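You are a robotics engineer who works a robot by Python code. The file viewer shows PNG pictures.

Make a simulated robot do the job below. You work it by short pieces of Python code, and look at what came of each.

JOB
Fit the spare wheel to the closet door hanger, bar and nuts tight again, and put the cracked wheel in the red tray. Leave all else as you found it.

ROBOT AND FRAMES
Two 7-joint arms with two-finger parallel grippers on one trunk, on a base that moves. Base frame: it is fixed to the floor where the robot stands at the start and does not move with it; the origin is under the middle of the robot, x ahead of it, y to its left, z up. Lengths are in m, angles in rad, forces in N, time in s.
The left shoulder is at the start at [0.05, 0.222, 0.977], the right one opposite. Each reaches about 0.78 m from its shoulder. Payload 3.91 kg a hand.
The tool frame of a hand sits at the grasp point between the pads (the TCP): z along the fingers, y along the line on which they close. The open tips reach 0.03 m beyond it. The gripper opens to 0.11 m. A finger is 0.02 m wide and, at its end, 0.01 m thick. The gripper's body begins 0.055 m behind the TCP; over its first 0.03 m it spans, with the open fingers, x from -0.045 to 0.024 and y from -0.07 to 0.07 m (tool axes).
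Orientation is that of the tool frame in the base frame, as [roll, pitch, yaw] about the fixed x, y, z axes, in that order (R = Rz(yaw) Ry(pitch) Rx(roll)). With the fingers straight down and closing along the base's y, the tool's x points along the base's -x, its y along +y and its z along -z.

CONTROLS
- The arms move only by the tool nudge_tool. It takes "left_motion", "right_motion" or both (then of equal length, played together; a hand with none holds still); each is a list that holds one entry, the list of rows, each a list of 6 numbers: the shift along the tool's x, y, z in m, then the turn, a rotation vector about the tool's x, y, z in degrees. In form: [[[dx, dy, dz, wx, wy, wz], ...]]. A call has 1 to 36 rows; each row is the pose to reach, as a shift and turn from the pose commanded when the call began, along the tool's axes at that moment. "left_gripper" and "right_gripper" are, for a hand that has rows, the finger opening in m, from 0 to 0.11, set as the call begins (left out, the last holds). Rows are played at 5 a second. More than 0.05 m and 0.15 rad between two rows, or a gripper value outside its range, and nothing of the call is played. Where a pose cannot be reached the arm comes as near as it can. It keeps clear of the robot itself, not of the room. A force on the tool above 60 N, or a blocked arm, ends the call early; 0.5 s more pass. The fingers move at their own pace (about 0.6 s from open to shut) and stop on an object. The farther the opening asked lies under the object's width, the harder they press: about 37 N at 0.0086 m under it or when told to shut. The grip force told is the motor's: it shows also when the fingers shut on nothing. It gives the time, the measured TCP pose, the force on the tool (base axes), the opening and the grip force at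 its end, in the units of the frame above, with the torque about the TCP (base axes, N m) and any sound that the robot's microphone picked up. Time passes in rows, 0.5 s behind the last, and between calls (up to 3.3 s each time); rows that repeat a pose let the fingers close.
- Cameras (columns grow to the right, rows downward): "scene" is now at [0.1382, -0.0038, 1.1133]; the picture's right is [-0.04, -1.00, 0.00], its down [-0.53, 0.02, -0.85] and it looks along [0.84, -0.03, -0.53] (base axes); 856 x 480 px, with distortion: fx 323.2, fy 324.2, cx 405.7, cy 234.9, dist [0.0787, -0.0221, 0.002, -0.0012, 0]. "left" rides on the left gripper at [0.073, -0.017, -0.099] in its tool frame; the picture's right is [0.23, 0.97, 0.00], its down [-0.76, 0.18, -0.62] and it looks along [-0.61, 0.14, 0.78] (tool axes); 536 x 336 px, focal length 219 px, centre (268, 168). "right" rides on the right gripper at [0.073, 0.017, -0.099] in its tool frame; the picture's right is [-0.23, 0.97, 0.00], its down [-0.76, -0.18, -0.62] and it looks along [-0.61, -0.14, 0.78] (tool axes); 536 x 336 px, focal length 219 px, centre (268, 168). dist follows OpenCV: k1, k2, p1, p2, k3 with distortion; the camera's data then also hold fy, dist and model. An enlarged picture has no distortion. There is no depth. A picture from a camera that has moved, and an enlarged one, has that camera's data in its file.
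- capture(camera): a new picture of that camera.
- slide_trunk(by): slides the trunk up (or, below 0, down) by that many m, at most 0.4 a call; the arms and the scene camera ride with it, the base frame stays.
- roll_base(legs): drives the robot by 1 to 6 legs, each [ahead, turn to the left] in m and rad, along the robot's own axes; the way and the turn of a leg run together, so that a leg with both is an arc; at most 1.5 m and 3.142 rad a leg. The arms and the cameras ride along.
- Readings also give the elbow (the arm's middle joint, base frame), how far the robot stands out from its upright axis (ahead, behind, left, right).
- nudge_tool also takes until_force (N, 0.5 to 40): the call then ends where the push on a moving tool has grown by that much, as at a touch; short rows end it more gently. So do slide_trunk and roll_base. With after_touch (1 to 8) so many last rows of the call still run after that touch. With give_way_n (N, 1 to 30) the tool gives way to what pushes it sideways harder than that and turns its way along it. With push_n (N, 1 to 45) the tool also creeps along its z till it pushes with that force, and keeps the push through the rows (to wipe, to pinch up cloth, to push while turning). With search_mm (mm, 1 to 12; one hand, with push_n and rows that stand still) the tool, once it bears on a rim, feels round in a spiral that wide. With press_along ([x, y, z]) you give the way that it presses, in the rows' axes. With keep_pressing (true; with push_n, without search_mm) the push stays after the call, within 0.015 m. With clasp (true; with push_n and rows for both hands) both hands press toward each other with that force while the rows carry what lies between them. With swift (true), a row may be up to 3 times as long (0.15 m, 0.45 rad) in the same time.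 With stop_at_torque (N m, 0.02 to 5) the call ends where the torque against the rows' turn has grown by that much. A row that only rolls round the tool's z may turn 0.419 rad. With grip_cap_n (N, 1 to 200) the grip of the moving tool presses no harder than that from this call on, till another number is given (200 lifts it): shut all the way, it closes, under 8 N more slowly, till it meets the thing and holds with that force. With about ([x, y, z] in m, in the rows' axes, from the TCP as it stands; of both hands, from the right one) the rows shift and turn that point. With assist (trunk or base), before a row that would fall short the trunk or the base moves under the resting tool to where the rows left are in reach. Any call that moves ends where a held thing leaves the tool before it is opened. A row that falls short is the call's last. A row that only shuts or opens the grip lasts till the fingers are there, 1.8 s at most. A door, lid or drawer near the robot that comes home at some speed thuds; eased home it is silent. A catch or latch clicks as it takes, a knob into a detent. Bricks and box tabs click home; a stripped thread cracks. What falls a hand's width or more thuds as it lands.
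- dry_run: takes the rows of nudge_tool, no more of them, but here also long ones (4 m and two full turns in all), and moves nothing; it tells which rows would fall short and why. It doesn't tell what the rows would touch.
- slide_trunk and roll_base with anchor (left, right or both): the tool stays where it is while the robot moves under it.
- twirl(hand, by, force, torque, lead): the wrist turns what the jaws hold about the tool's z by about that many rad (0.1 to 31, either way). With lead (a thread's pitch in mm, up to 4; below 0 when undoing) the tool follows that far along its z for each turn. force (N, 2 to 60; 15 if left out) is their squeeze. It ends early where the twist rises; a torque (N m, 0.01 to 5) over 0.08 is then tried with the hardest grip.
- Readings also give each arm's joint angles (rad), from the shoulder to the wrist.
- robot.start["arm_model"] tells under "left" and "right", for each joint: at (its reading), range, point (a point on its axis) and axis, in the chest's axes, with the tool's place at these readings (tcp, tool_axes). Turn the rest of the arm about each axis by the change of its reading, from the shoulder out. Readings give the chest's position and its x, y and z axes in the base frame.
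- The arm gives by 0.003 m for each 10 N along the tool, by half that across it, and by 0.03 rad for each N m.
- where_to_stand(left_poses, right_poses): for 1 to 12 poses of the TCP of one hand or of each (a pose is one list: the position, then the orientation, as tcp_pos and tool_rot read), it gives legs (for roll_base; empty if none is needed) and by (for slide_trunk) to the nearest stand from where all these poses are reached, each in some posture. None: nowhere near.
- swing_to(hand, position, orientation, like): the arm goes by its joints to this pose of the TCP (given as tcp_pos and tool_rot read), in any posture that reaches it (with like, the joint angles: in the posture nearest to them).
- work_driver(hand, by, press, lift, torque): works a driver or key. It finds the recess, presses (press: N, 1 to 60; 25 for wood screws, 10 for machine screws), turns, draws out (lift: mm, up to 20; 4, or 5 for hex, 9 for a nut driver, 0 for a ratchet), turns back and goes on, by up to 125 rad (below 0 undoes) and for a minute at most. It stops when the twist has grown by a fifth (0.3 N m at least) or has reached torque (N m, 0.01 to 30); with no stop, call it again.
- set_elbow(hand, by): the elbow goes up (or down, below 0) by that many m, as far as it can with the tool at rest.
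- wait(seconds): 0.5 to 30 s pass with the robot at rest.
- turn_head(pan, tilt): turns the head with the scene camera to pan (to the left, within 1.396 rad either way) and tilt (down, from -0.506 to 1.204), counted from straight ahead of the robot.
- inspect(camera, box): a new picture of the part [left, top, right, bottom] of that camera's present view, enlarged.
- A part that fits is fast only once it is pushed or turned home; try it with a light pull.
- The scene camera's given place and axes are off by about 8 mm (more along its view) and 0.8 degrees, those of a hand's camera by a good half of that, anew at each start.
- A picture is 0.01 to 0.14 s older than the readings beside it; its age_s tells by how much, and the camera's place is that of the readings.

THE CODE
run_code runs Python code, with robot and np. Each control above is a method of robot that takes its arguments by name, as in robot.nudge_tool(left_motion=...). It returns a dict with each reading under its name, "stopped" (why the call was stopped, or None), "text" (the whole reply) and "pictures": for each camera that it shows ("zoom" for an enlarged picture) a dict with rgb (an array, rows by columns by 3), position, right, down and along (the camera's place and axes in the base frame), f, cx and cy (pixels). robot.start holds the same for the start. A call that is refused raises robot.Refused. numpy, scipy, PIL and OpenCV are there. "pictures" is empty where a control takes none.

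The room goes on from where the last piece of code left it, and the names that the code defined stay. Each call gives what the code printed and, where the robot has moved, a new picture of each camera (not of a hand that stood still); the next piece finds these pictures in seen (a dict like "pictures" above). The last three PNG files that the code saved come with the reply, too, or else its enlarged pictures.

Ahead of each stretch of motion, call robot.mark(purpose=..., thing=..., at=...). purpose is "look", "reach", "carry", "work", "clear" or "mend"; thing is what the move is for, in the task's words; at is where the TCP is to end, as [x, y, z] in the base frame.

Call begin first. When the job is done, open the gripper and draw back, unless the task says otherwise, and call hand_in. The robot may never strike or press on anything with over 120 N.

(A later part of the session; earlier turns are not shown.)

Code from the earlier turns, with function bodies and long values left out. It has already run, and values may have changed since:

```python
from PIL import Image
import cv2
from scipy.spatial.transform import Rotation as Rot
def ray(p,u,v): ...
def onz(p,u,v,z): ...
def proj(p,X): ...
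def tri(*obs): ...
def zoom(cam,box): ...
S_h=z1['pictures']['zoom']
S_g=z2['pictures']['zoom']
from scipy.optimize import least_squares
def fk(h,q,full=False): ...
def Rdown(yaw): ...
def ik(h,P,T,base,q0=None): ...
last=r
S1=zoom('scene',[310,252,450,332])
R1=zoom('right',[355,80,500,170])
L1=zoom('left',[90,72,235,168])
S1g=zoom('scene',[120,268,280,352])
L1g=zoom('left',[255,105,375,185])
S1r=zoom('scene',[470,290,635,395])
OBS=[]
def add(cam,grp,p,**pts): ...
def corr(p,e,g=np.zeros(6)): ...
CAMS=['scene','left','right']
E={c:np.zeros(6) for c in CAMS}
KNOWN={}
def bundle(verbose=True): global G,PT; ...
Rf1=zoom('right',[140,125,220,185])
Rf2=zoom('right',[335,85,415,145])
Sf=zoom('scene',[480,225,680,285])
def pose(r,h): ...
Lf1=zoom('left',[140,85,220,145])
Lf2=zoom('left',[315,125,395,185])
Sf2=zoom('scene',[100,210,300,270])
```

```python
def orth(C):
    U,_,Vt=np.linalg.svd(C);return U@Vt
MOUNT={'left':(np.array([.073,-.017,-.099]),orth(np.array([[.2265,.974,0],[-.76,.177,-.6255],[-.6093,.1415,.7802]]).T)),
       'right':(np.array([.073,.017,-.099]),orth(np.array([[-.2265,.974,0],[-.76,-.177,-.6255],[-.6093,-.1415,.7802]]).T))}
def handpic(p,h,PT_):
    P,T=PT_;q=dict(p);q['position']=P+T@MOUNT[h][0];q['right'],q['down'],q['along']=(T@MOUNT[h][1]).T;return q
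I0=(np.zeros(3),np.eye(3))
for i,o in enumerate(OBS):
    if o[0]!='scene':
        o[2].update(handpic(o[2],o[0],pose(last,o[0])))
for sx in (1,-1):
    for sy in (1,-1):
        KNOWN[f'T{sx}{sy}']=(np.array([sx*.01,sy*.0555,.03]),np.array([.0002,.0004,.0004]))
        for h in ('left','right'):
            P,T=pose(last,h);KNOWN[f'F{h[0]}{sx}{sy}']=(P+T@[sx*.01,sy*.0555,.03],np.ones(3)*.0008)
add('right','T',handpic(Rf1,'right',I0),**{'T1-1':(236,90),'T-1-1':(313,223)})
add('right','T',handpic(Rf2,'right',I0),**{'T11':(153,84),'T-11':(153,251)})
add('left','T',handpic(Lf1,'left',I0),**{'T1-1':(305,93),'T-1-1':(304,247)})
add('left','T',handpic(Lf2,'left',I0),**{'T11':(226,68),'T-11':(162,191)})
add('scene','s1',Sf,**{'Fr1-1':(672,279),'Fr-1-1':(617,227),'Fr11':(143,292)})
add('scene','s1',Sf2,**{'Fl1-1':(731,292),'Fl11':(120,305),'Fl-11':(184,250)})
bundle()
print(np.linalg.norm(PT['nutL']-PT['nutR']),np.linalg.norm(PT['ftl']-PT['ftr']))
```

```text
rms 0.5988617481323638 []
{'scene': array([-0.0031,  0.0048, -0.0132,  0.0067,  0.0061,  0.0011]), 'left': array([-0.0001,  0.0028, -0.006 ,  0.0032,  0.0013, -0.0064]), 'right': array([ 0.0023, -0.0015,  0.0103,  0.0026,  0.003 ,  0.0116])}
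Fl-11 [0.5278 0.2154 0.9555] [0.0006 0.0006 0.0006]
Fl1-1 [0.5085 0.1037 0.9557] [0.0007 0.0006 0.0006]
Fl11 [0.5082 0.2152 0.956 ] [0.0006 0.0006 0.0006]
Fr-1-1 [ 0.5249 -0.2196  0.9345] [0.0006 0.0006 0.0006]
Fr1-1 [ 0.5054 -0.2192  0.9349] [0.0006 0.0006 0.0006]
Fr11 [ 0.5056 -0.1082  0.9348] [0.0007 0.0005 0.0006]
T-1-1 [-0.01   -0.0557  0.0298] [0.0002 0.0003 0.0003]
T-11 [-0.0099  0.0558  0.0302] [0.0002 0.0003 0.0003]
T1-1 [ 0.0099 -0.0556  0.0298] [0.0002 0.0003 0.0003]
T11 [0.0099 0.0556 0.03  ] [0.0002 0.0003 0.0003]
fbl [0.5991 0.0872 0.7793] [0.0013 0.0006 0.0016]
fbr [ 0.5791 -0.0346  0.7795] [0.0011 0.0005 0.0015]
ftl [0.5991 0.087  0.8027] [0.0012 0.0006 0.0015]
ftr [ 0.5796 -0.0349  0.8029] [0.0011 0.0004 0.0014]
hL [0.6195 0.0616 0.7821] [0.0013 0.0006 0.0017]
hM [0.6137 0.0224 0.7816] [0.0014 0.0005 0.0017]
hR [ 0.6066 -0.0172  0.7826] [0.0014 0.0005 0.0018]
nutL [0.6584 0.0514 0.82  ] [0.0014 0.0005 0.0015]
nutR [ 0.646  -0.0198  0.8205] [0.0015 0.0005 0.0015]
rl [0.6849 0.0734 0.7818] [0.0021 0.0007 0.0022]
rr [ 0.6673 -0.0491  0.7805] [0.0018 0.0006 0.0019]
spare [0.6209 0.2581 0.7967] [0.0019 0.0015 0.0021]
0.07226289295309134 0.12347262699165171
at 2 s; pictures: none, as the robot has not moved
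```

```python
c1=corr(S1,E['scene'],G['s1'])
t_=PT['nutL']-PT['nutR'];t_[2]=0;t_/=np.linalg.norm(t_);n_=np.array([t_[1],-t_[0],0]);print('yaw',np.arctan2(n_[1],n_[0]), np.arctan2(-(PT['ftl']-PT['ftr'])[0],(PT['ftl']-PT['ftr'])[1]))
C0=(PT['nutL']+PT['nutR'])/2
def loc(X): return np.array([(X-C0)@n_,(X-C0)@t_,X[2]])
def onplane(p,u,v,n,X):
    o,d=ray(p,u,v);return o+d*((X-o)@n)/(d@n)
print('nut dia',np.linalg.norm(onz(c1,538,120,.8203)-onz(c1,646,122,.8203)))
a=onz(c1,592,154,.8203);print('nut front',loc(a),'bottom',loc(onplane(c1,590,187,n_,a)))
for zb in (0.8103,0.8093):
    a=onz(c1,450,170,zb);b=onz(c1,450,131,zb);print('bar',loc(a),loc(b),loc(onz(c1,251,156,zb)),loc(onz(c1,637,184,zb)),'bottom',loc(onplane(c1,450,196,n_,a)))
print('wheel',loc(onz(c1,512,208,.795)),loc(onz(c1,669,212,.795)),loc(onz(c1,230,190,.795)),loc(onz(c1,385,190,.795)))
cg=corr(S1g,E['scene'],G['s1']);lg=corr(L1g,E['left'],G['l1'])
def circ(img,p,C,r,col=(0,255,255)):
    pts=np.array([proj(p,np.array(C)+[r*np.cos(a),r*np.sin(a),0]) for a in np.linspace(0,2*np.pi,60)])
    cv2.polylines(img,[(pts*16).astype(np.int32)],True,col,1,cv2.LINE_AA,4)
im=S1['rgb'].copy()
for n in ('nutL','nutR'):
    X=PT[n];circ(im,c1,X,.013);circ(im,c1,X-[0,0,.0105],.013);circ(im,c1,X,.003);circ(im,c1,[*X[:2],.796],.0195,(255,0,0));circ(im,c1,[*X[:2],.790],.017,(255,0,255));circ(im,c1,[*X[:2],.802],.017,(0,255,0))
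Image.fromarray(im).save('a.png')
im=S1g['rgb'].copy();X=PT['spare'];circ(im,cg,X,.0165);circ(im,cg,X,.0053);circ(im,cg,X-[0,0,.006],.0195,(255,0,0));circ(im,cg,X-[0,0,.012],.0165,(255,0,255));Image.fromarray(im).save('b.png')
cr=corr(S1r,E['scene'],G['s1']);print([onz(cr,*q,.797) for q in [(120,52),(585,85),(738,395),(162,345)]])
print([onz(cg,*q,.797) for q in [(300,57),(795,67),(620,372),(18,355)]])
```

```text
yaw -0.17204681425495566 -0.15854493078276466
nut dia 0.026109220443085505
nut front [-0.0124 -0.0377  0.8203] bottom [-0.0124 -0.0373  0.8101]
bar [-0.0108 -0.003   0.8103] [ 0.0039 -0.0002  0.8103] [-0.012   0.0461  0.8103] [-0.01   -0.0483  0.8103] bottom [-0.0108 -0.0027  0.8021]
bar [-0.0096 -0.0027  0.8093] [0.0052 0.     0.8093] [-0.0108  0.0465  0.8093] [-0.0089 -0.0482  0.8093] bottom [-0.0096 -0.0025  0.8011]
wheel [-0.0051 -0.017   0.795 ] [-0.0015 -0.0556  0.795 ] [-0.0076  0.054   0.795 ] [-0.0025  0.0156  0.795 ]
[array([ 0.6092, -0.1242,  0.797 ]), array([ 0.5895, -0.2594,  0.797 ]), array([ 0.4863, -0.2434,  0.797 ]), array([ 0.5058, -0.1092,  0.797 ])]
[array([0.6798, 0.3228, 0.797 ]), array([0.67  , 0.1877, 0.797 ]), array([0.5649, 0.194 , 0.797 ]), array([0.5754, 0.3298, 0.797 ])]
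at 2 s; pictures: a.png, b.png
```

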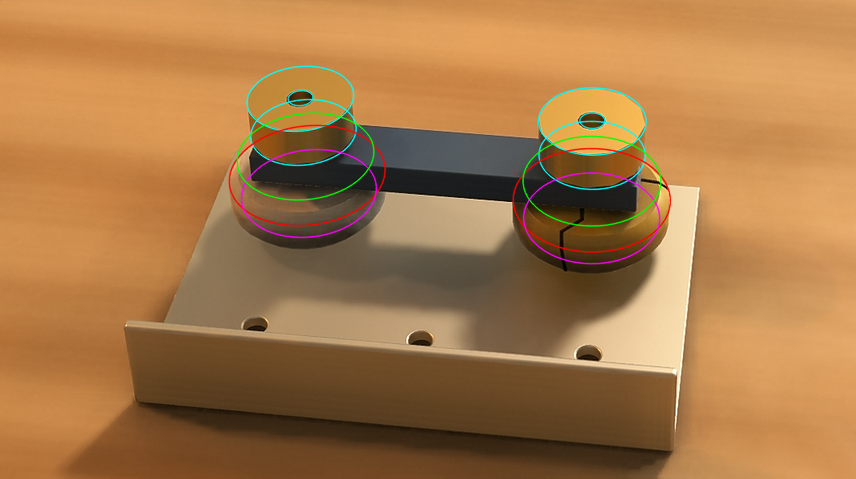

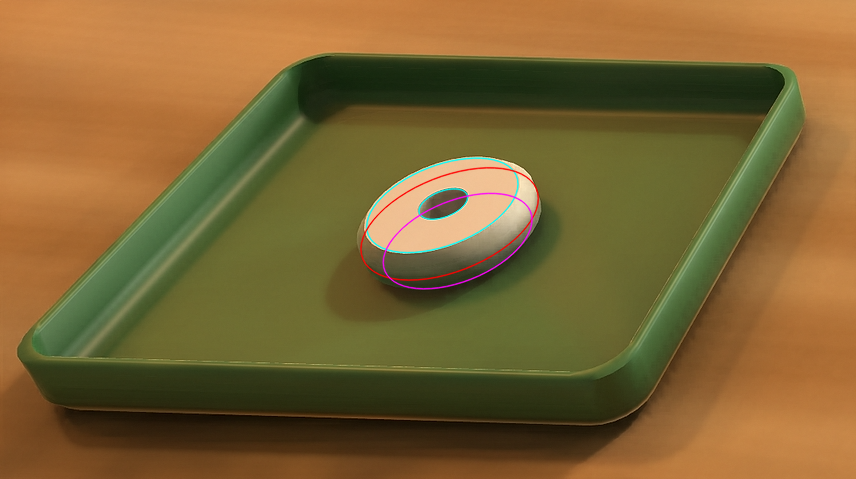

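```python
from scipy.spatial.transform import Slerp
YAW=-0.162
n_=np.array([np.cos(YAW),np.sin(YAW),0]);t_=np.array([-n_[1],n_[0],0]);Z=np.array([0,0,1.])
def Tside(s,e):  # s=-1: from the right end, +1: from the left end
    z=-s*t_*np.cos(e)-Z*np.sin(e);x=-s*t_*np.sin(e)+Z*np.cos(e);return np.array([x,np.cross(z,x),z]).T
def dense(P0,T0,wps,blend=0.03,rot=(0,1)):
    pts=[np.array(P0)]+[np.array(w) for w in wps];out=[pts[0]]
    for i in range(1,len(pts)-1):
        a,b,c=pts[i-1:i+2];la,lc=np.linalg.norm(a-b),np.linalg.norm(c-b)
        p=b+(a-b)*min(blend,la*.5)/la;q=b+(c-b)*min(blend,lc*.5)/lc
        out+=[(1-s)**2*p+2*s*(1-s)*b+s*s*q for s in np.linspace(0,1,12)]
    out.append(pts[-1]);out=np.array(out)
    s=np.r_[0,np.cumsum(np.linalg.norm(np.diff(out,axis=0),axis=1)+1e-9)]
    return out,s
def plan(P0,T0,wps,T1=None,N=None,blend=0.03,rot=(0,1),v=0.04,w=0.13):
    T1=T0 if T1 is None else T1
    out,s=dense(P0,T0,wps,blend);rv=Rot.from_matrix(T0.T@T1).as_rotvec()
    def make(N):
        u=np.arange(1,N+1)/N;u=u*u*(3-2*u)
        P=np.array([np.interp(u*s[-1],s,out[:,k]) for k in range(3)]).T
        a=np.clip((u-rot[0])/(rot[1]-rot[0]),0,1)
        return np.c_[(P-P0)@T0,np.degrees(a[:,None]*rv)]
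    if N: return make(N)
    for N in range(3,37):
        r=make(N);d=np.diff(np.r_[np.zeros((1,6)),r],axis=0)
        if np.linalg.norm(d[:,:3],axis=1).max()<=v and np.radians(np.linalg.norm(d[:,3:],axis=1).max())<=w: break
    return r
def show(r,hs=('left','right')):
    print('t',r['time_s'],'stopped',r['stopped'])
    for h in hs: print(h,r[h+'_tcp_pos'],r[h+'_tool_rot'],'F',r[h+'_ft_force'],'M',r[h+'_wrist_torque'],'open',r[h+'_opening'],r[h+'_finger_force'],'q',r[h+'_joint angles'])
    for l in r['text'].split('\n'):
        if l.split(':')[0] not in robot.start: print('>>',l)
def build(**spec):
    N=max(len(plan(*pose(last,h),**s)) for h,s in spec.items())
    return {h+'_motion':[plan(*pose(last,h),**{**s,'N':N}).tolist()] for h,s in spec.items()}
def nudge(**kw):
    global last
    last=robot.nudge_tool(**kw);show(last);return last
FM=(PT['ftl']+PT['ftr'])/2+n_*.0015
e=np.radians(34);TR=Tside(-1,e)
tipR=FM-t_*.044;tipR[2]=.7945;PR=tipR-TR[:,2]*.03
print(PR,ik('right',PR,TR,(.149,0,0,.977)))
PL=PT['nutL']+[0,0,.065]
kw=build(right=dict(wps=[PR+[0,0,.05]-t_*.025,PR],T1=TR,rot=(0,.8)),left=dict(wps=[PL+[0,0,.03],PL],T1=Rdown(YAW-.5)))
print(len(kw['left_motion'][0]))
print(robot.dry_run(**kw)['text'])
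# sweep test of the left wrist with the right hand in place
P0,T0=pose(last,'left');Pg=PT['nutL']+[0,0,.021]
rowsL=[kw['left_motion'][0][-1]]+[list(np.r_[T0.T@(Pg-P0),np.degrees(Rot.from_matrix(T0.T@Rdown(YAW+a)).as_rotvec())]) for a in np.arange(-.5,3.1,.2)]
print(robot.dry_run(left_motion=[rowsL],right_motion=[[kw['right_motion'][0][-1]]*len(rowsL)])['text'])
# camera housing overlay
zc=zoom('scene',[500,20,780,200]);cc=corr(zc,E['scene']);im=zc['rgb'].copy();P,T=pose(last,'right');p0,C=MOUNT['right']
import itertools
cs=[p0+C@[a,b,c] for a in(-.021,.021) for b in(-.021,.021) for c in(-.023,0)]
for i,j in itertools.combinations(range(8),2):
    if bin(i^j).count('1')==1: cv2.line(im,tuple(proj(cc,P+T@cs[i]).astype(int).tolist()),tuple(proj(cc,P+T@cs[j]).astype(int).tolist()),(0,255,0),1)
print(max(np.hypot(*c[:2]) for c in cs));Image.fromarray(im).save('a.png')
```

```text
[ 0.5798 -0.0422  0.8113] (array([ 1.1084,  0.8508, -1.2055,  1.9526, -1.4025,  0.7947, -0.5406]), np.float64(8.22675047240679e-06), np.float64(0.00035442669861607024), array([ 0.3904, -0.4337,  0.8896]))
28
every row is in reach
every row is in reach
0.10779366447272339
at 2 s; pictures: scene, a.png
```

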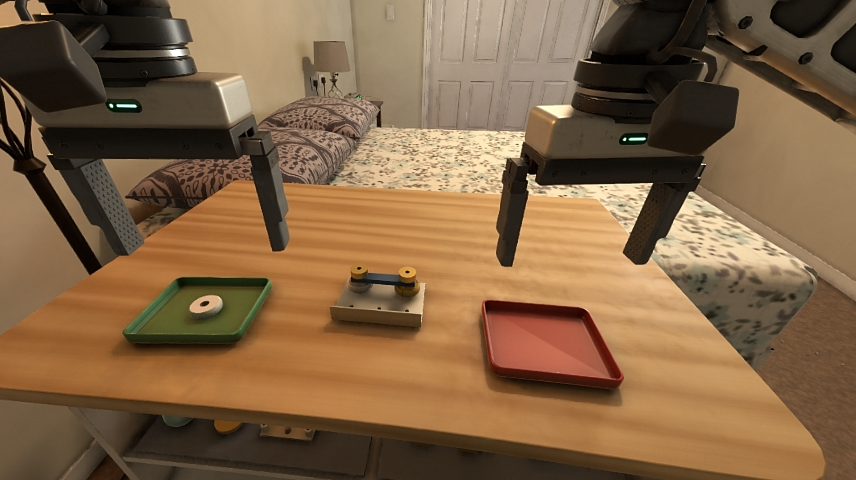

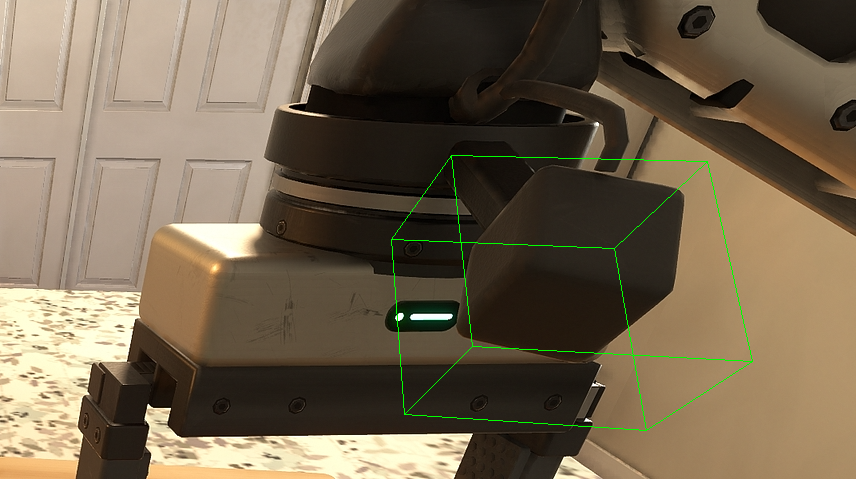

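```python
PL=PT['nutL']+[0,0,.05]
kw=build(right=dict(wps=[PR+[0,0,.05]-t_*.025,PR],T1=TR,rot=(0,.85),w=.145),left=dict(wps=[PL+[0,0,.04],PL],T1=Rdown(YAW)))
robot.mark(purpose='reach',thing="hanger's flange (right hand) and left nut (left hand)",at=PR.tolist())
nudge(**kw,left_gripper=.044,right_gripper=.024)
print(PR,PL)
```

```text
t 6.7 stopped None
left [0.6611, 0.0511, 0.8695] [3.14, 0.002, 2.979] F [0.0, 0.0, 0.8] M [0.03, -0.01, -0.01] open 0.0435 0.1 q [1.778, 0.264, -1.621, 1.251, -1.384, 1.635, -2.316]
right [0.5814, -0.0416, 0.8123] [3.138, -0.978, 1.415] F [-0.3, -0.4, 0.5] M [0.01, 0.0, -0.01] open 0.0242 0.1 q [1.353, 0.88, -1.504, 1.944, -1.244, 0.637, -0.611]
>> left joints allow a turn about the tool's z of: [0.698, -5.585]
>> right joints allow a turn about the tool's z of: [5.061, -2.443]
[ 0.5798 -0.0422  0.8113] [0.6584 0.0514 0.87  ]
at 7 s; pictures: scene, right, left
```

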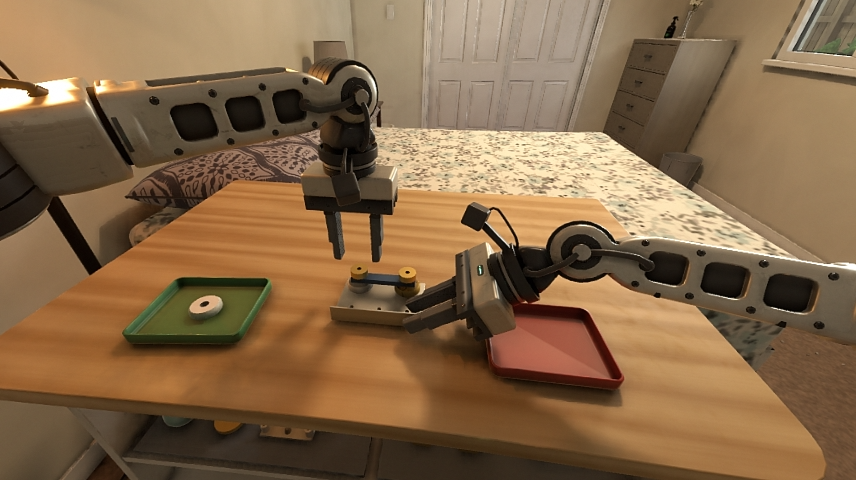

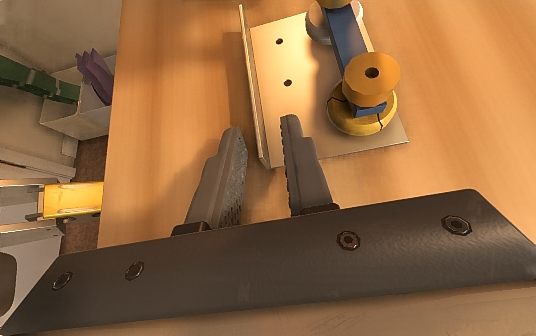

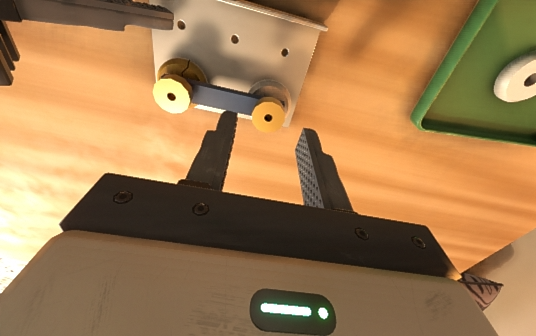

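```python
def hz(h,box): 
    p=zoom(h,box);p['given']=p['position'].copy();return handpic(p,h,pose(last,h))
L2=hz('left',[130,5,340,140]);R2=hz('right',[230,0,430,175]);S2=zoom('scene',[300,215,460,340])
print(L2['given']-L2['position'],R2['given']-R2['position'],S2['position'],S1['position'],S2['along'],S1['along'])
for p,c in((L2,'left'),(R2,'right'),(S2,'scene')):
    print(c,{n:proj(corr(p,E[c]),PT[n]).round(1).tolist() for n in ['nutL','nutR','hL','hM','hR','ftl','ftr','rr','rl']})
for h in('left','right'): print(fk(h,last[h+'_joint angles'])[0]+[.1486,0,.9775],last[h+'_tcp_pos'])
print(last['text'])
```

```text
[-0.0009  0.0009  0.0013] [-0.0001  0.0002 -0.0009] [ 0.2869 -0.0039  1.1139] [ 0.2864 -0.0038  1.1133] [ 0.8449 -0.0321 -0.5339] [ 0.8448 -0.0322 -0.5341]
left {'nutL': [351.9, 278.9], 'nutR': [106.6, 222.8], 'hL': [393.0, 114.6], 'hM': [268.6, 83.2], 'hR': [132.9, 44.8], 'ftl': [501.7, 53.4], 'ftr': [8.6, -89.4], 'rr': [75.2, 235.1], 'rl': [402.8, 301.9]}
right {'nutL': [281.6, -43.1], 'nutR': [344.7, 146.1], 'hL': [170.1, 81.9], 'hM': [187.6, 162.0], 'hR': [204.2, 255.2], 'ftl': [93.2, 12.0], 'ftr': [133.6, 307.8], 'rr': [419.6, 276.6], 'rl': [312.9, 0.1]}
scene {'nutL': [345.7, 207.0], 'nutR': [532.5, 221.4], 'hL': [317.6, 352.4], 'hM': [422.6, 361.5], 'hR': [530.2, 370.3], 'ftl': [234.0, 353.1], 'ftr': [586.1, 382.9], 'rr': [601.1, 263.8], 'rl': [304.4, 241.8]}
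[0.66   0.0514 0.8697] [0.6611, 0.0511, 0.8695]
[ 0.5815 -0.0416  0.8125] [0.5814, -0.0416, 0.8123]
time_s: 6.7
left_tcp_pos: [0.6611, 0.0511, 0.8695]
left_tool_rot: [3.14, 0.002, 2.979]
left_ft_force: [0.0, 0.0, 0.8]
left_wrist_torque: [0.03, -0.01, -0.01]
left_opening: 0.0435
left_finger_force: 0.1
left_joint angles: [1.778, 0.264, -1.621, 1.251, -1.384, 1.635, -2.316]
left_elbow: [0.4831, 0.2809, 1.036]
right_tcp_pos: [0.5814, -0.0416, 0.8123]
right_tool_rot: [3.138, -0.978, 1.415]
right_ft_force: [-0.3, -0.4, 0.5]
right_wrist_torque: [0.01, 0.0, -0.01]
right_opening: 0.0242
right_finger_force: 0.1
right_joint angles: [1.353, 0.88, -1.504, 1.944, -1.244, 0.637, -0.611]
right_elbow: [0.3983, -0.4377, 0.9338]
left joints allow a turn about the tool's z of: [0.698, -5.585]
right joints allow a turn about the tool's z of: [5.061, -2.443]
trunk travel left (down, up): [-0.219, 0.263]
robot x, y, heading: [0.1505, 0.0002, 0.006]
stands out: [0.558, 0.293, 0.344, 0.501]
chest position: [0.1491, 0.0001, 0.9784]
chest axes: [[1.0, 0.0, -0.0001], [0.0, 1.0, 0.0001], [0.0001, -0.0001, 1.0]]
head pan, tilt: [-0.038, 0.564]
at 7 s; pictures: 033_zoom.png, 034_zoom.png, 035_zoom.png
```

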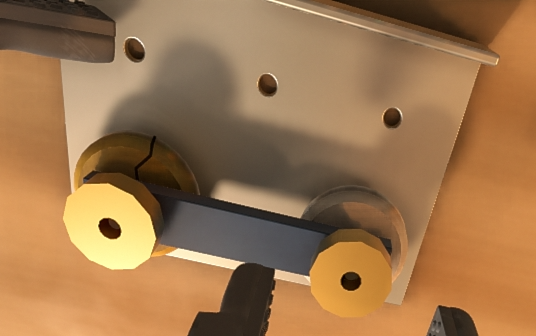

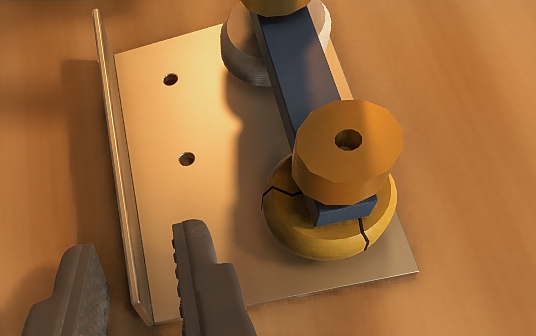

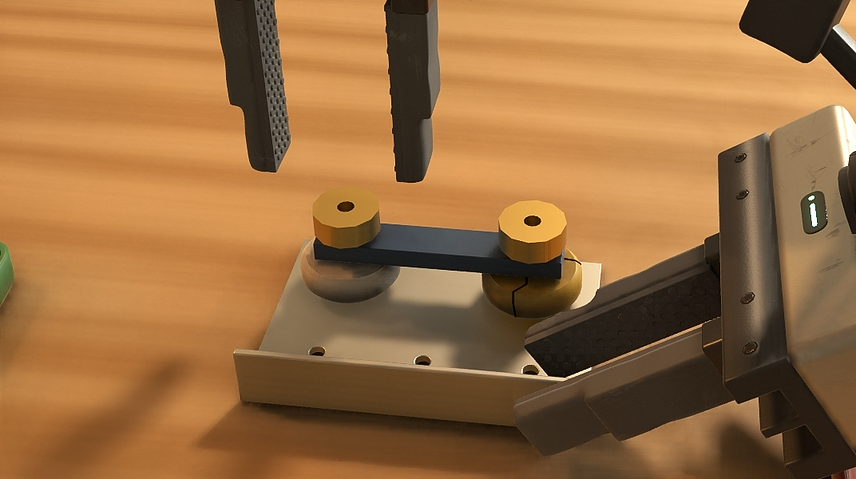

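```python
def scenepic(p):
    q=dict(p)
    for k in('position','right','down','along'): q[k]=S1[k]
    return q
add('left','l2',L2,nutL=(351,281),nutR=(110,228),hL=(392.5,118),hM=(267.5,85),hR=(134.5,49),ftl=(498,57),rl=(401,304))
add('right','r2',R2,nutR=(348.5,139.5),hL=(170.5,79.5),hM=(186.5,159),ftl=(93,10),ftr=(131,303),rr=(418.5,271))
P,T=pose(last,'left')
for sx,sy in((1,1),(-1,1),(1,-1)): KNOWN[f'G{sx}{sy}']=(P+T@[sx*.01,sy*(.0219+.0006),.03],np.ones(3)*.0008)
add('scene','s1',scenepic(S2),**{'G11':(275,172),'G-11':(291,143),'G1-1':(396,182)})
bundle()
d=PT['nutL']-PT['nutR'];print(np.linalg.norm(d),np.arctan2(-d[0],d[1]));d=PT['ftl']-PT['ftr'];print(np.linalg.norm(d),np.arctan2(-d[0],d[1]))
def gpose(h,g,r=None):
    P,T=pose(r or last,h);Rg=Rot.from_rotvec(G[g][3:]).as_matrix();c=P+T@MOUNT[h][0]+G[g][:3];T=Rg@T;return c-T@MOUNT[h][0],T
P,T=gpose('right','r2');print('flange in right tool',T.T@(PT['ftr']+n_*.0015-P),T.T@(PT['ftl']+n_*.0015-P))
P,T=gpose('left','l2');print('nutL in left tool',T.T@(PT['nutL']-P),P)
```

```text
rms 0.6164487031847048 []
{'scene': array([-0.0032,  0.0056, -0.0131,  0.0091,  0.0063,  0.0009]), 'left': array([ 0.    ,  0.0029, -0.0065,  0.0027,  0.0009, -0.006 ]), 'right': array([ 0.0027, -0.0012,  0.0099,  0.0036,  0.0012,  0.0124])}
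Fl-11 [0.5278 0.2154 0.9555] [0.0006 0.0006 0.0005]
Fl1-1 [0.5085 0.1036 0.9557] [0.0007 0.0005 0.0005]
Fl11 [0.5083 0.2151 0.956 ] [0.0006 0.0006 0.0005]
Fr-1-1 [ 0.525  -0.2195  0.9346] [0.0006 0.0006 0.0006]
Fr1-1 [ 0.5055 -0.2192  0.9349] [0.0006 0.0006 0.0006]
Fr11 [ 0.5056 -0.1082  0.9349] [0.0007 0.0005 0.0006]
G-11 [0.6744 0.0721 0.8393] [0.0007 0.0005 0.0006]
G1-1 [0.6475 0.0306 0.8392] [0.0007 0.0004 0.0006]
G11 [0.6549 0.0756 0.8396] [0.0007 0.0005 0.0006]
T-1-1 [-0.01   -0.0558  0.0297] [0.0002 0.0003 0.0003]
T-11 [-0.0099  0.056   0.03  ] [0.0002 0.0002 0.0003]
T1-1 [ 0.0099 -0.0558  0.0298] [0.0002 0.0003 0.0003]
T11 [0.0099 0.0558 0.0298] [0.0002 0.0003 0.0003]
fbl [0.5995 0.0871 0.7796] [0.0006 0.0004 0.0008]
fbr [ 0.5793 -0.0346  0.7801] [0.0006 0.0003 0.0008]
ftl [0.5996 0.0869 0.803 ] [0.0005 0.0004 0.0006]
ftr [ 0.5796 -0.0348  0.8036] [0.0005 0.0003 0.0006]
hL [0.6201 0.0616 0.7823] [0.0005 0.0004 0.0007]
hM [0.6138 0.0222 0.7823] [0.0005 0.0004 0.0007]
hR [ 0.6071 -0.0172  0.7828] [0.0006 0.0004 0.0008]
nutL [0.6589 0.0514 0.8204] [0.0007 0.0004 0.0007]
nutR [ 0.6474 -0.0198  0.8204] [0.0006 0.0003 0.0007]
rl [0.6858 0.0733 0.782 ] [0.0011 0.0005 0.0012]
rr [ 0.6671 -0.0491  0.7816] [0.0008 0.0004 0.001 ]
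spare [0.6218 0.2583 0.7966] [0.0014 0.001  0.0014]
0.0720747805933668 -0.1600651357007325
0.12333022471691076 -0.16230531301239662
flange in right tool [-0.0029 -0.0014  0.0106] [ 0.0655 -0.001   0.1132]
nutL in left tool [ 0.002  -0.0002  0.0496] [0.6608 0.0512 0.87  ]
at 7 s; pictures: none, as the robot has not moved
```

```python
def ease(d,N,hold=0):
    u=np.arange(1,N+1)/N;u=u*u*(3-2*u);d=np.r_[d,np.zeros(6-len(d))]
    return [[(a*d).tolist() for a in list(u)+[1]*hold]]
robot.mark(purpose='reach',thing="left nut, with the hanger's flange held",at=[.6589,.0514,.8418])
nudge(left_motion=ease([.002,-.0002,.0282],5),right_motion=ease([0,-.0013,0],1,4),right_gripper=0.0)
L3=hz('left',[200,80,340,200]);R3=hz('right',[230,0,430,175]);S3=scenepic(zoom('scene',[300,215,460,340]))
for p,c in((L3,'left'),(R3,'right'),(S3,'scene')):
    print(c,{n:proj(corr(p,E[c]),PT[n]).round(1).tolist() for n in ['nutL','nutR','hL','hM']})
```

```text
t 8.0 stopped None
left [0.6573, 0.0513, 0.8421] [3.138, 0.002, 2.979] F [-0.6, -0.2, -0.6] M [0.0, 0.01, -0.04] open 0.0435 0.0 q [1.735, 0.278, -1.642, 1.292, -1.415, 1.587, -2.293]
right [0.5811, -0.0412, 0.8121] [3.136, -0.977, 1.418] F [0.2, 0.7, -1.0] M [0.05, -0.02, 0.13] open 0.0028 37.0 q [1.349, 0.88, -1.504, 1.943, -1.243, 0.637, -0.614]
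>> left joints allow a turn about the tool's z of: [0.698, -5.411]
>> right joints allow a turn about the tool's z of: [5.061, -2.443]
left {'nutL': [261.8, 170.5], 'nutR': [-49.7, 107.6], 'hL': [313.5, -38.8], 'hM': [155.2, -79.0]}
right {'nutL': [284.3, -44.8], 'nutR': [350.7, 144.6], 'hL': [172.2, 81.1], 'hM': [188.4, 161.2]}
scene {'nutL': [345.8, 204.2], 'nutR': [532.4, 218.1], 'hL': [317.6, 349.7], 'hM': [422.9, 358.7]}
at 8 s; pictures: scene, right, left, 037_zoom.png, 038_zoom.png, 039_zoom.png
```

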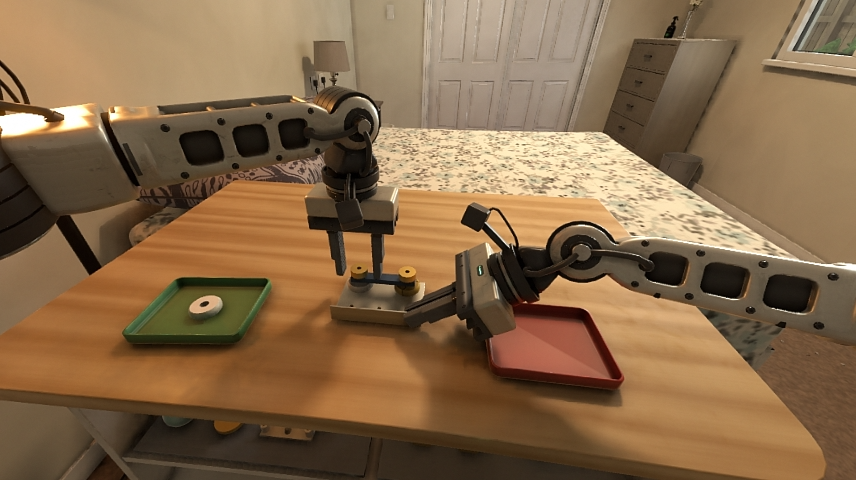

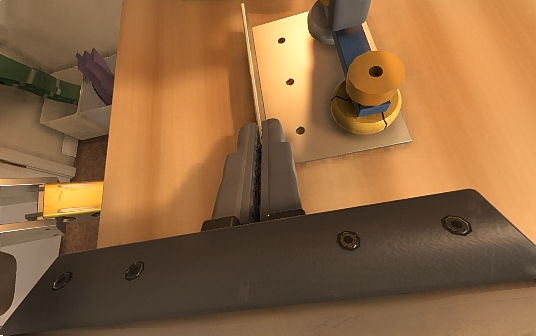

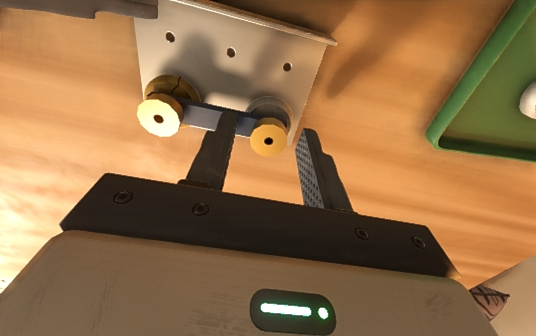

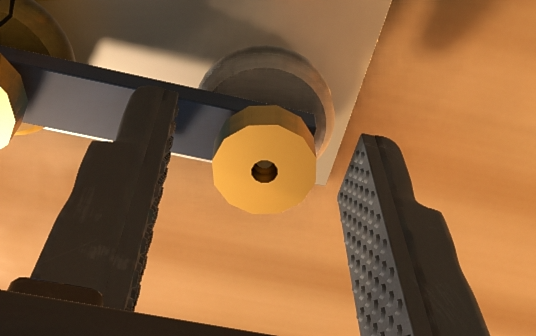

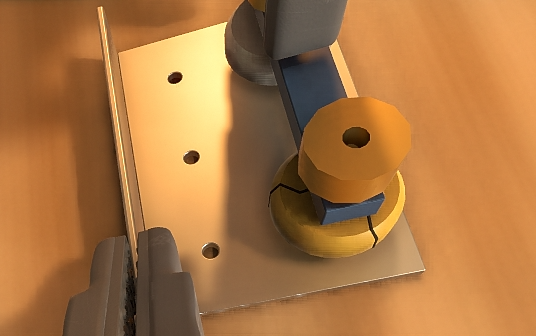

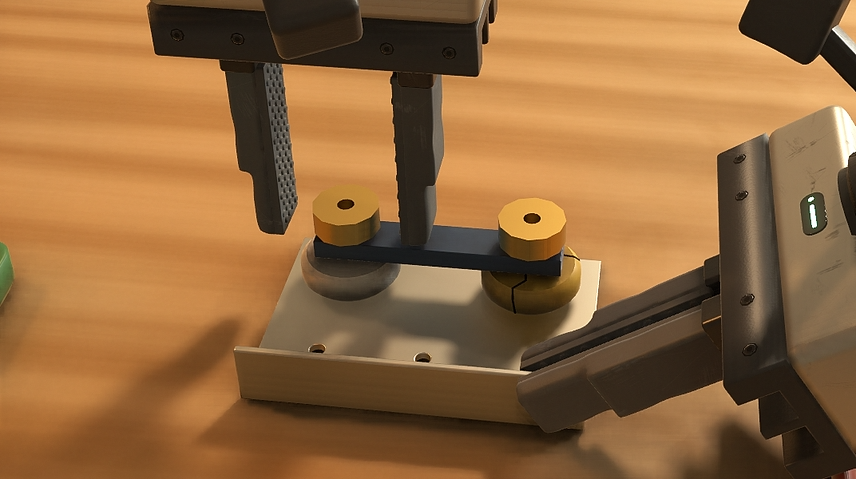

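```python
def toolpic(p,h): return corr(handpic(p,h,I0),E[h])
tp=toolpic(L3,'left')
for zz_ in (.0205,.0215,.0225):
    print(zz_,onz(tp,264.5,171.5,zz_),np.linalg.norm(onz(tp,212.5,171,zz_)-onz(tp,316,171,zz_)))
def shift(a,b,box):
    x0,y0,x1,y1=box;g=lambda p:cv2.cvtColor(p['rgb'][y0:y1,x0:x1],cv2.COLOR_RGB2GRAY).astype(np.float32)
    W=np.eye(2,3,dtype=np.float32);_,W=cv2.findTransformECC(g(a),g(b),W,cv2.MOTION_TRANSLATION);return W[:,2]
print('tray',shift(S2,S3,(0,230,40,320)),'flange',shift(S2,S3,(220,335,340,415)),'nutR',shift(S2,S3,(490,190,580,270)),'nutL',shift(S2,S3,(310,180,385,255)))
cs=corr(S3,E['scene'],G['s1']);P,T=pose(last,'left')
print([proj(cs,P+T@[sx*.01,sy*.0225,.03]) for sx,sy in((1,1),(-1,1),(1,-1))])
print(tri((cs,346,204.5),(corr(L3,E['left']),264.5,171.5)))
```

```text
0.0205 [-0.0009  0.0008  0.0205] 0.024826665990406352
0.0215 [-0.0015  0.0009  0.0215] 0.025023043043494578
0.0225 [-0.0021  0.001   0.0225] 0.02521942009658282
tray [-0.6305 -0.1463] flange [ 0.7752 -2.6758] nutR [-0.4911 -2.6449] nutL [-0.0847 -2.3446]
[array([282.8194, 236.0462]), array([297.0876, 204.1115]), array([398.777 , 245.5655])]
(array([0.6593, 0.0517, 0.8202]), [0.00038855802667395976, 0.00038855802667393064])
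at 8 s; pictures: none, as the robot has not moved
```

```python
robot.mark(purpose='work',thing='left nut',at=[.659,.0517,.842])
nudge(left_motion=ease([-.0015,.0008,0],2),left_gripper=.033)
last=robot.twirl(hand='left',by=-6.28,force=25,lead=-1.0);show(last)
L4=hz('left',[200,80,340,200]);S4=scenepic(zoom('scene',[300,215,460,340]))
```

```text
t 8.9 stopped None
left [0.6588, 0.0517, 0.843] [3.138, 0.002, 2.979] F [0.0, -0.5, 0.5] M [0.01, 0.02, 0.0] open 0.0327 0.1 q [1.733, 0.272, -1.642, 1.281, -1.417, 1.588, -2.3]
right [0.5811, -0.0412, 0.8121] [3.136, -0.977, 1.418] F [-0.3, -0.4, -0.6] M [0.03, -0.04, 0.09] open 0.0028 36.9 q [1.349, 0.88, -1.504, 1.943, -1.243, 0.637, -0.614]
>> left joints allow a turn about the tool's z of: [0.698, -5.411]
t 20.7 stopped None
left [0.6609, 0.0501, 0.8459] [-3.136, -0.005, -0.165] F [0.2, -0.2, -0.7] M [-0.02, 0.03, 0.04] open 0.039 0.0 q [1.765, 0.264, -1.686, 1.271, -1.381, 1.567, 0.831]
right [0.5809, -0.0412, 0.8121] [3.137, -0.978, 1.415] F [0.3, 0.9, 0.7] M [-0.21, 0.0, 0.06] open 0.0028 37.3 q [1.351, 0.88, -1.504, 1.944, -1.246, 0.635, -0.611]
>> left_mean force: [-0.02, -0.24, -1.57]
>> right_mean force: [-0.09, 0.15, 0.08]
>> fingers rolled: -6.283
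>> strokes: 3
at 21 s; pictures: scene, left, 043_zoom.png, 044_zoom.png
```

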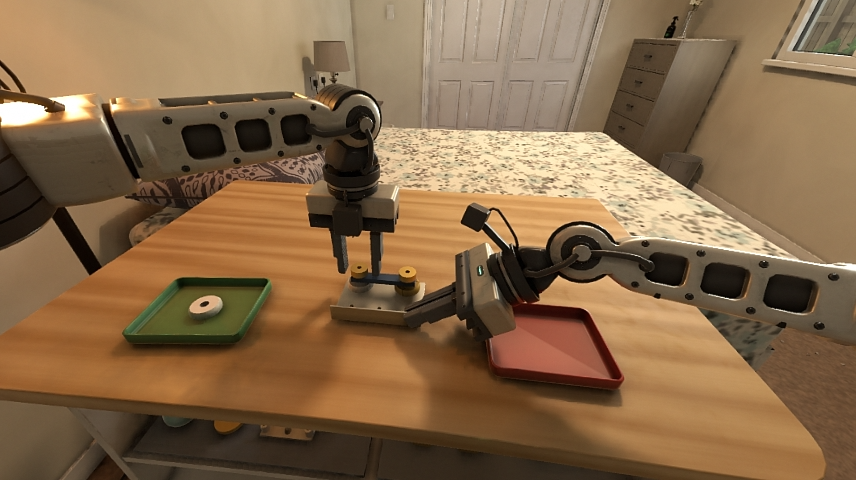

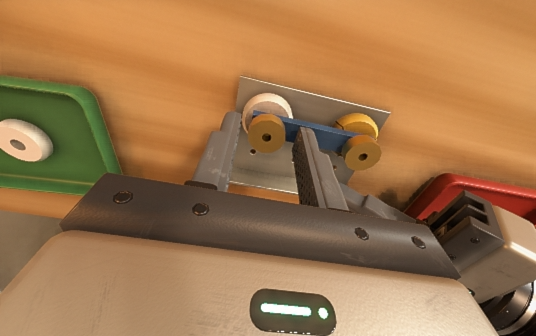

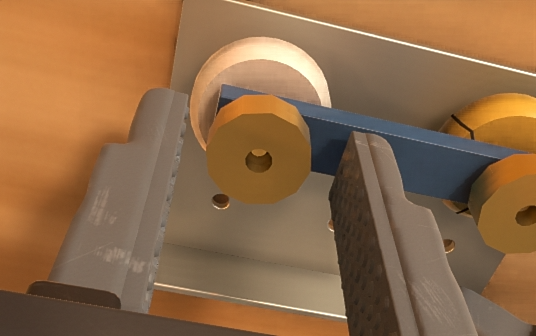

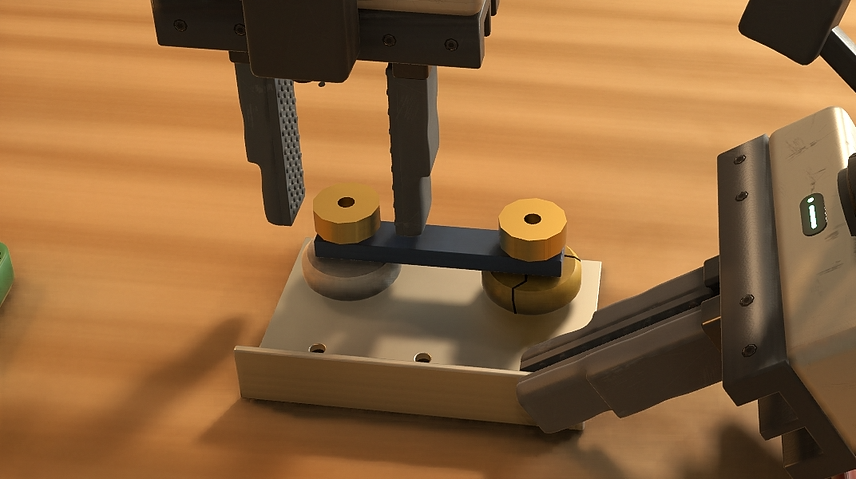

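```python
print('flange',shift(S3,S4,(220,335,340,415)),'nutR',shift(S3,S4,(490,190,580,270)),'nutL',shift(S3,S4,(325,190,368,216)))
print(proj(cs,[.6593,.0517,.8212])-proj(cs,[.6593,.0517,.8202]))
tp=toolpic(L4,'left')
for zz_ in (.0225,.0235,.0245):
    print(zz_,onz(tp,259,160.5,zz_),np.linalg.norm(onz(tp,206,160,zz_)-onz(tp,311,161,zz_)))
P,T=pose(last,'left')
print([proj(cs,P+T@[sx*.01,sy*.0201,.03]) for sx,sy in((-1,-1),(1,-1),(-1,1))])
print(fk('left',last['left_joint angles'])[0]+[.1486,0,.9775],last['chest position'],last['trunk travel left (down, up)'])
def crop(p,box,k=4,name='a.png'):
    x0,y0,x1,y1=box;Image.fromarray(cv2.resize(p['rgb'][y0:y1,x0:x1],None,fx=k,fy=k,interpolation=cv2.INTER_CUBIC)).save(name)
crop(S4,(250,160,450,280));crop(S3,(250,160,450,280),name='b.png')
```

```text
flange [ 0.4716 -0.1929] nutR [0.5524 0.4775] nutL [ 0.4517 -2.1433]
[-0.1903 -2.0756]
0.0225 [ 0.0006 -0.001   0.0225] 0.02527271827060656
0.0235 [ 0.     -0.0008  0.0235] 0.02546951034268848
0.0245 [-0.0005 -0.0007  0.0245] 0.025666302414770394
[array([292.1317, 222.4464]), array([306.1597, 190.9256]), array([395.4365, 231.1371])]
[0.6603 0.0507 0.8443] [0.149, 0.0006, 0.9777] [-0.22, 0.263]
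at 21 s; pictures: a.png, b.png
```

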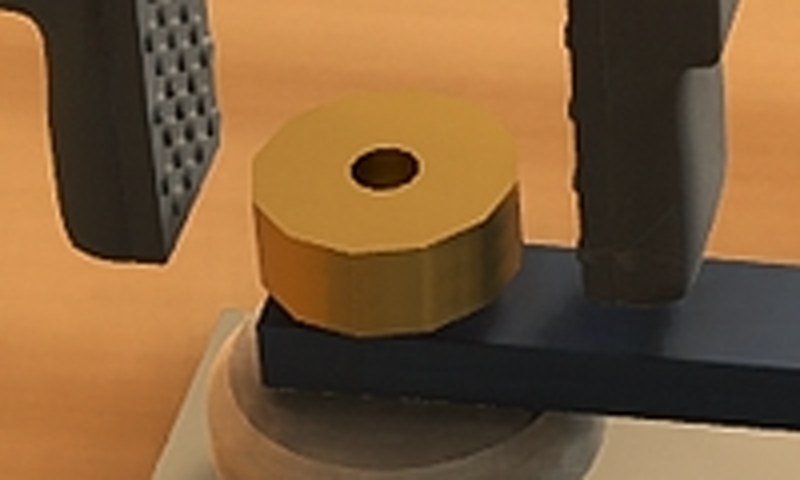

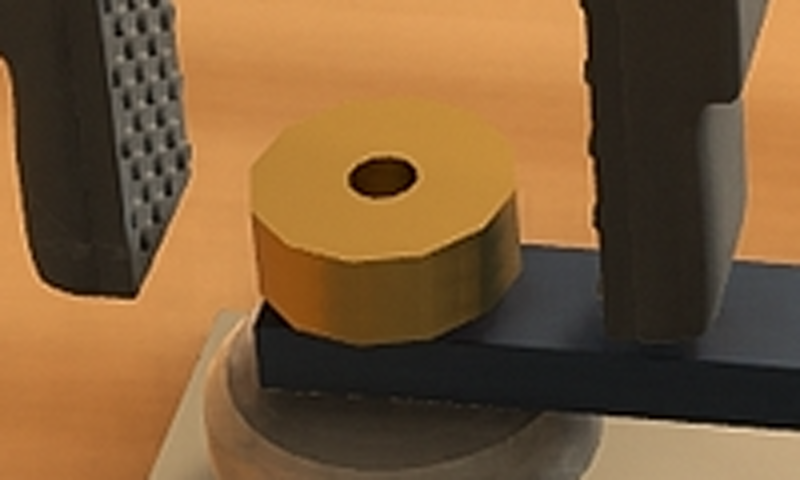

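```python
robot.mark(purpose='work',thing='left nut',at=[.659,.0517,.85])
last=robot.twirl(hand='left',by=-31,force=20,lead=-1.0);show(last)
L5=hz('left',[200,80,340,200]);S5=scenepic(zoom('scene',[300,215,460,340]))
```

```text
t 65.7 stopped it has come off its thread and is still held
left [0.661, 0.0516, 0.8509] [3.141, -0.001, 1.935] F [0.4, 0.2, -0.6] M [-0.01, -0.02, 0.01] open 0.025 17.7 q [1.667, 0.265, -1.504, 1.258, -1.513, 1.688, 2.934]
right [0.5807, -0.0402, 0.8114] [3.138, -0.978, 1.415] F [-0.1, 0.6, -0.4] M [-0.19, 0.0, 0.06] open 0.0028 37.2 q [1.351, 0.88, -1.506, 1.946, -1.246, 0.634, -0.609]
>> fingers rolled: -20.944
>> strokes: 8
at 66 s; pictures: scene, left, 047_zoom.png, 048_zoom.png
```

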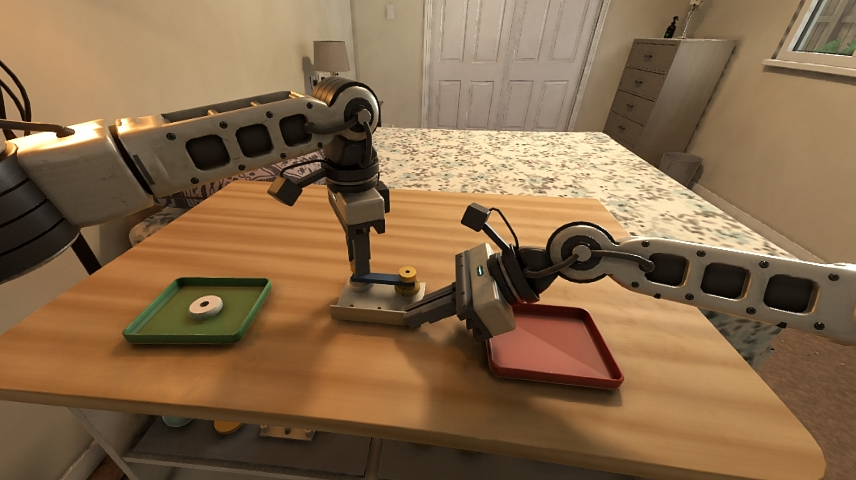

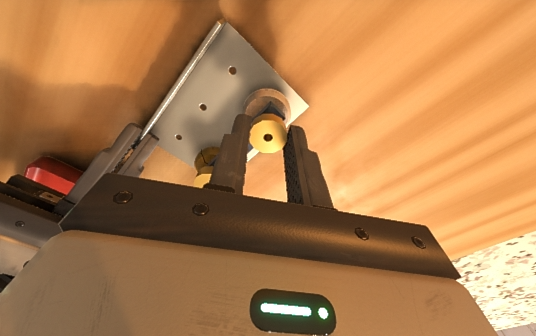

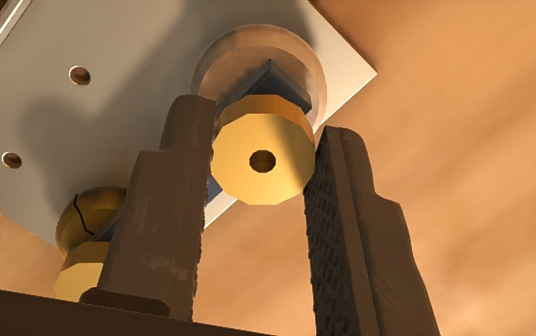

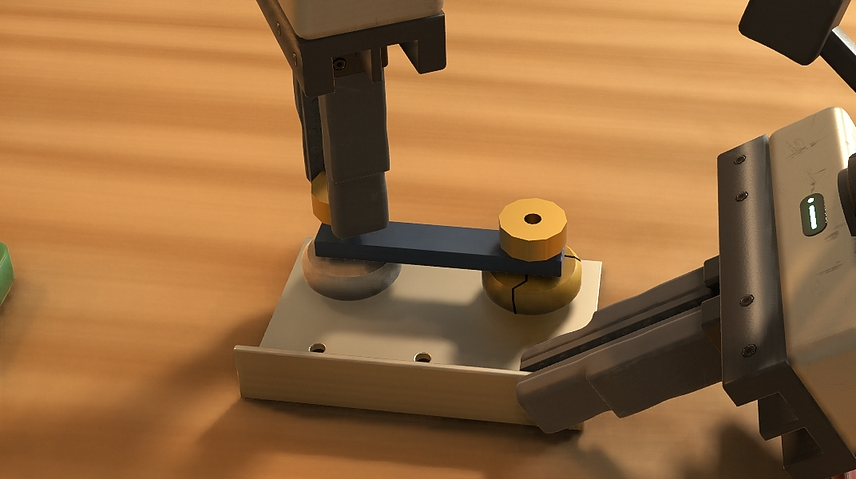

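```python
offL=pose(last,'left');offL_r=last
P,T=pose(last,'left');NL=C0+n_*.035+t_*.11;NL[2]=.822
robot.mark(purpose='carry',thing='left nut',at=[NL[0],NL[1],.814])
nudge(**build(left=dict(wps=[P+[0,0,.03],NL+[0,0,.05],NL],T1=Rdown(YAW+np.pi),rot=(.1,.95),blend=.02,w=.148)))
L6=hz('left',[200,80,340,200]);S6=scenepic(zoom('scene',[280,215,440,340]));R6=hz('right',[230,0,430,175])
```

```text
t 70.9 stopped None
left [0.7046, 0.1184, 0.8236] [-3.138, -0.001, -0.157] F [0.1, -0.1, -0.5] M [-0.03, 0.01, 0.04] open 0.0248 36.0 q [1.606, 0.344, -1.501, 1.119, -1.58, 1.66, 0.616]
right [0.5807, -0.0402, 0.8115] [3.137, -0.978, 1.415] F [-1.6, -1.0, 0.1] M [0.11, -0.03, -0.06] open 0.0028 36.7 q [1.351, 0.88, -1.506, 1.946, -1.246, 0.635, -0.609]
>> left joints allow a turn about the tool's z of: [3.491, -2.269]
at 71 s; pictures: scene, left, 051_zoom.png, 052_zoom.png, 053_zoom.png
```

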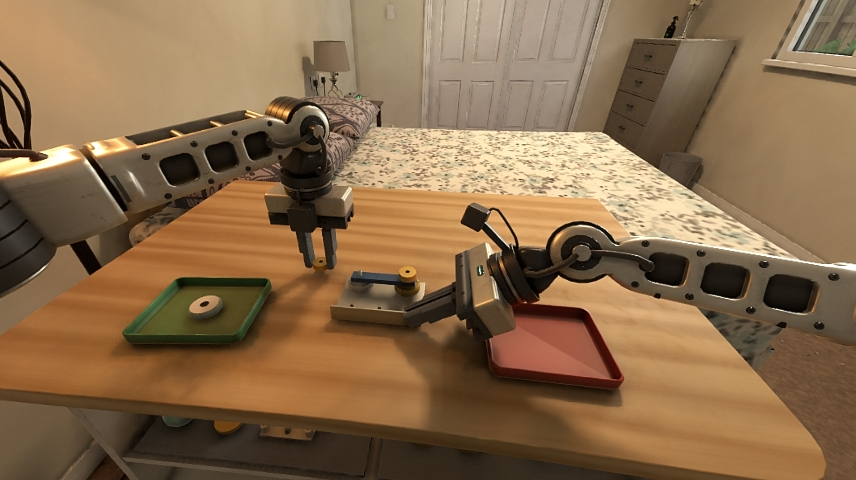

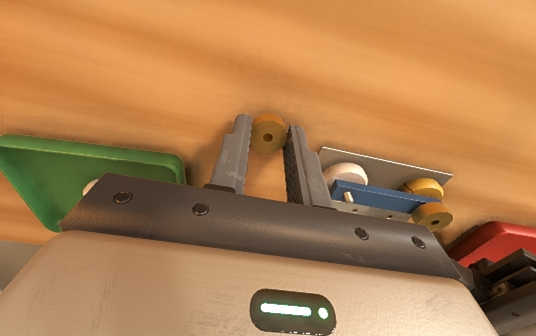

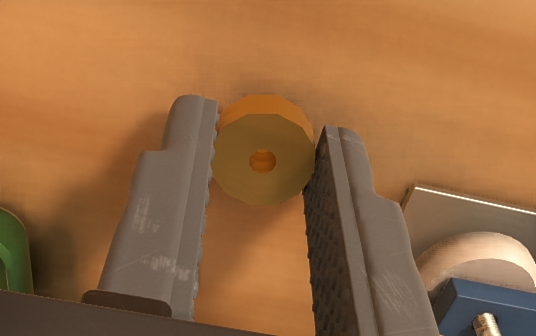

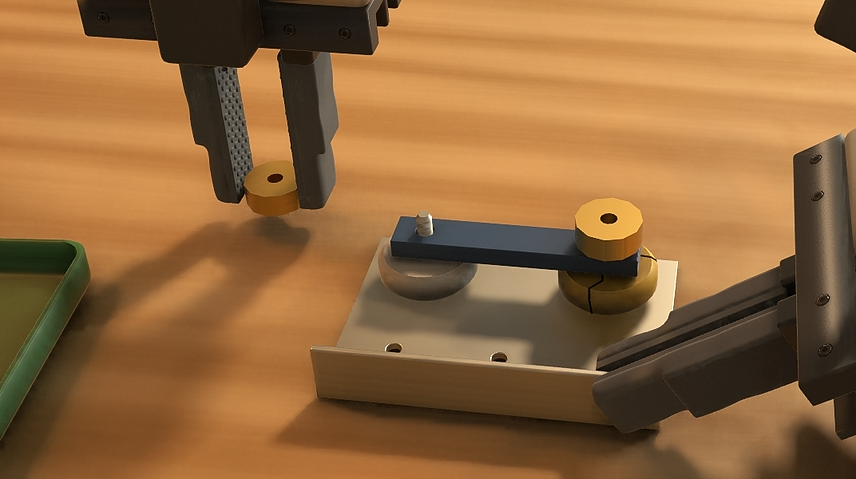

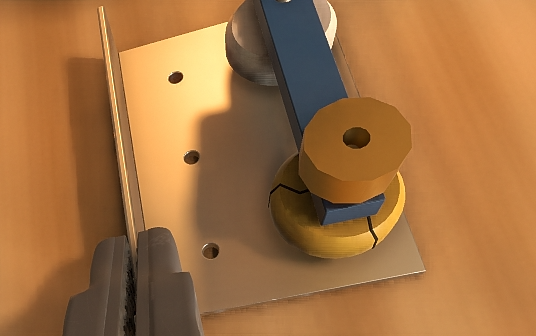

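```python
def lin(d,N): 
    d=np.r_[d,np.zeros(6-len(d))];return [[(d*k/N).tolist() for k in range(1,N+1)]]
nudge(left_motion=lin([0,0,.015],6),until_force=2.5)
```

```text
t 72.6 stopped stopped in row 6 (left hand): the force on the tool changed by as much as was asked; the commanded pose now lies on the row's line, as far along as the tool got
left [0.7043, 0.1193, 0.8167] [-3.138, -0.001, -0.157] F [1.0, 0.9, -0.4] M [-0.01, 0.01, -0.01] open 0.0248 35.6 q [1.59, 0.349, -1.506, 1.126, -1.588, 1.644, 0.618]
right [0.5807, -0.0402, 0.8114] [3.137, -0.978, 1.415] F [-0.4, -1.1, 0.0] M [0.02, 0.01, 0.01] open 0.0028 37.3 q [1.351, 0.88, -1.506, 1.946, -1.246, 0.635, -0.609]
>> left joints allow a turn about the tool's z of: [3.491, -2.269]
>> stopped in row 6 (left hand): the force on the tool changed by as much as was asked; the commanded pose now lies on the row's line, as far along as the tool got
at 73 s; pictures: scene, left
```

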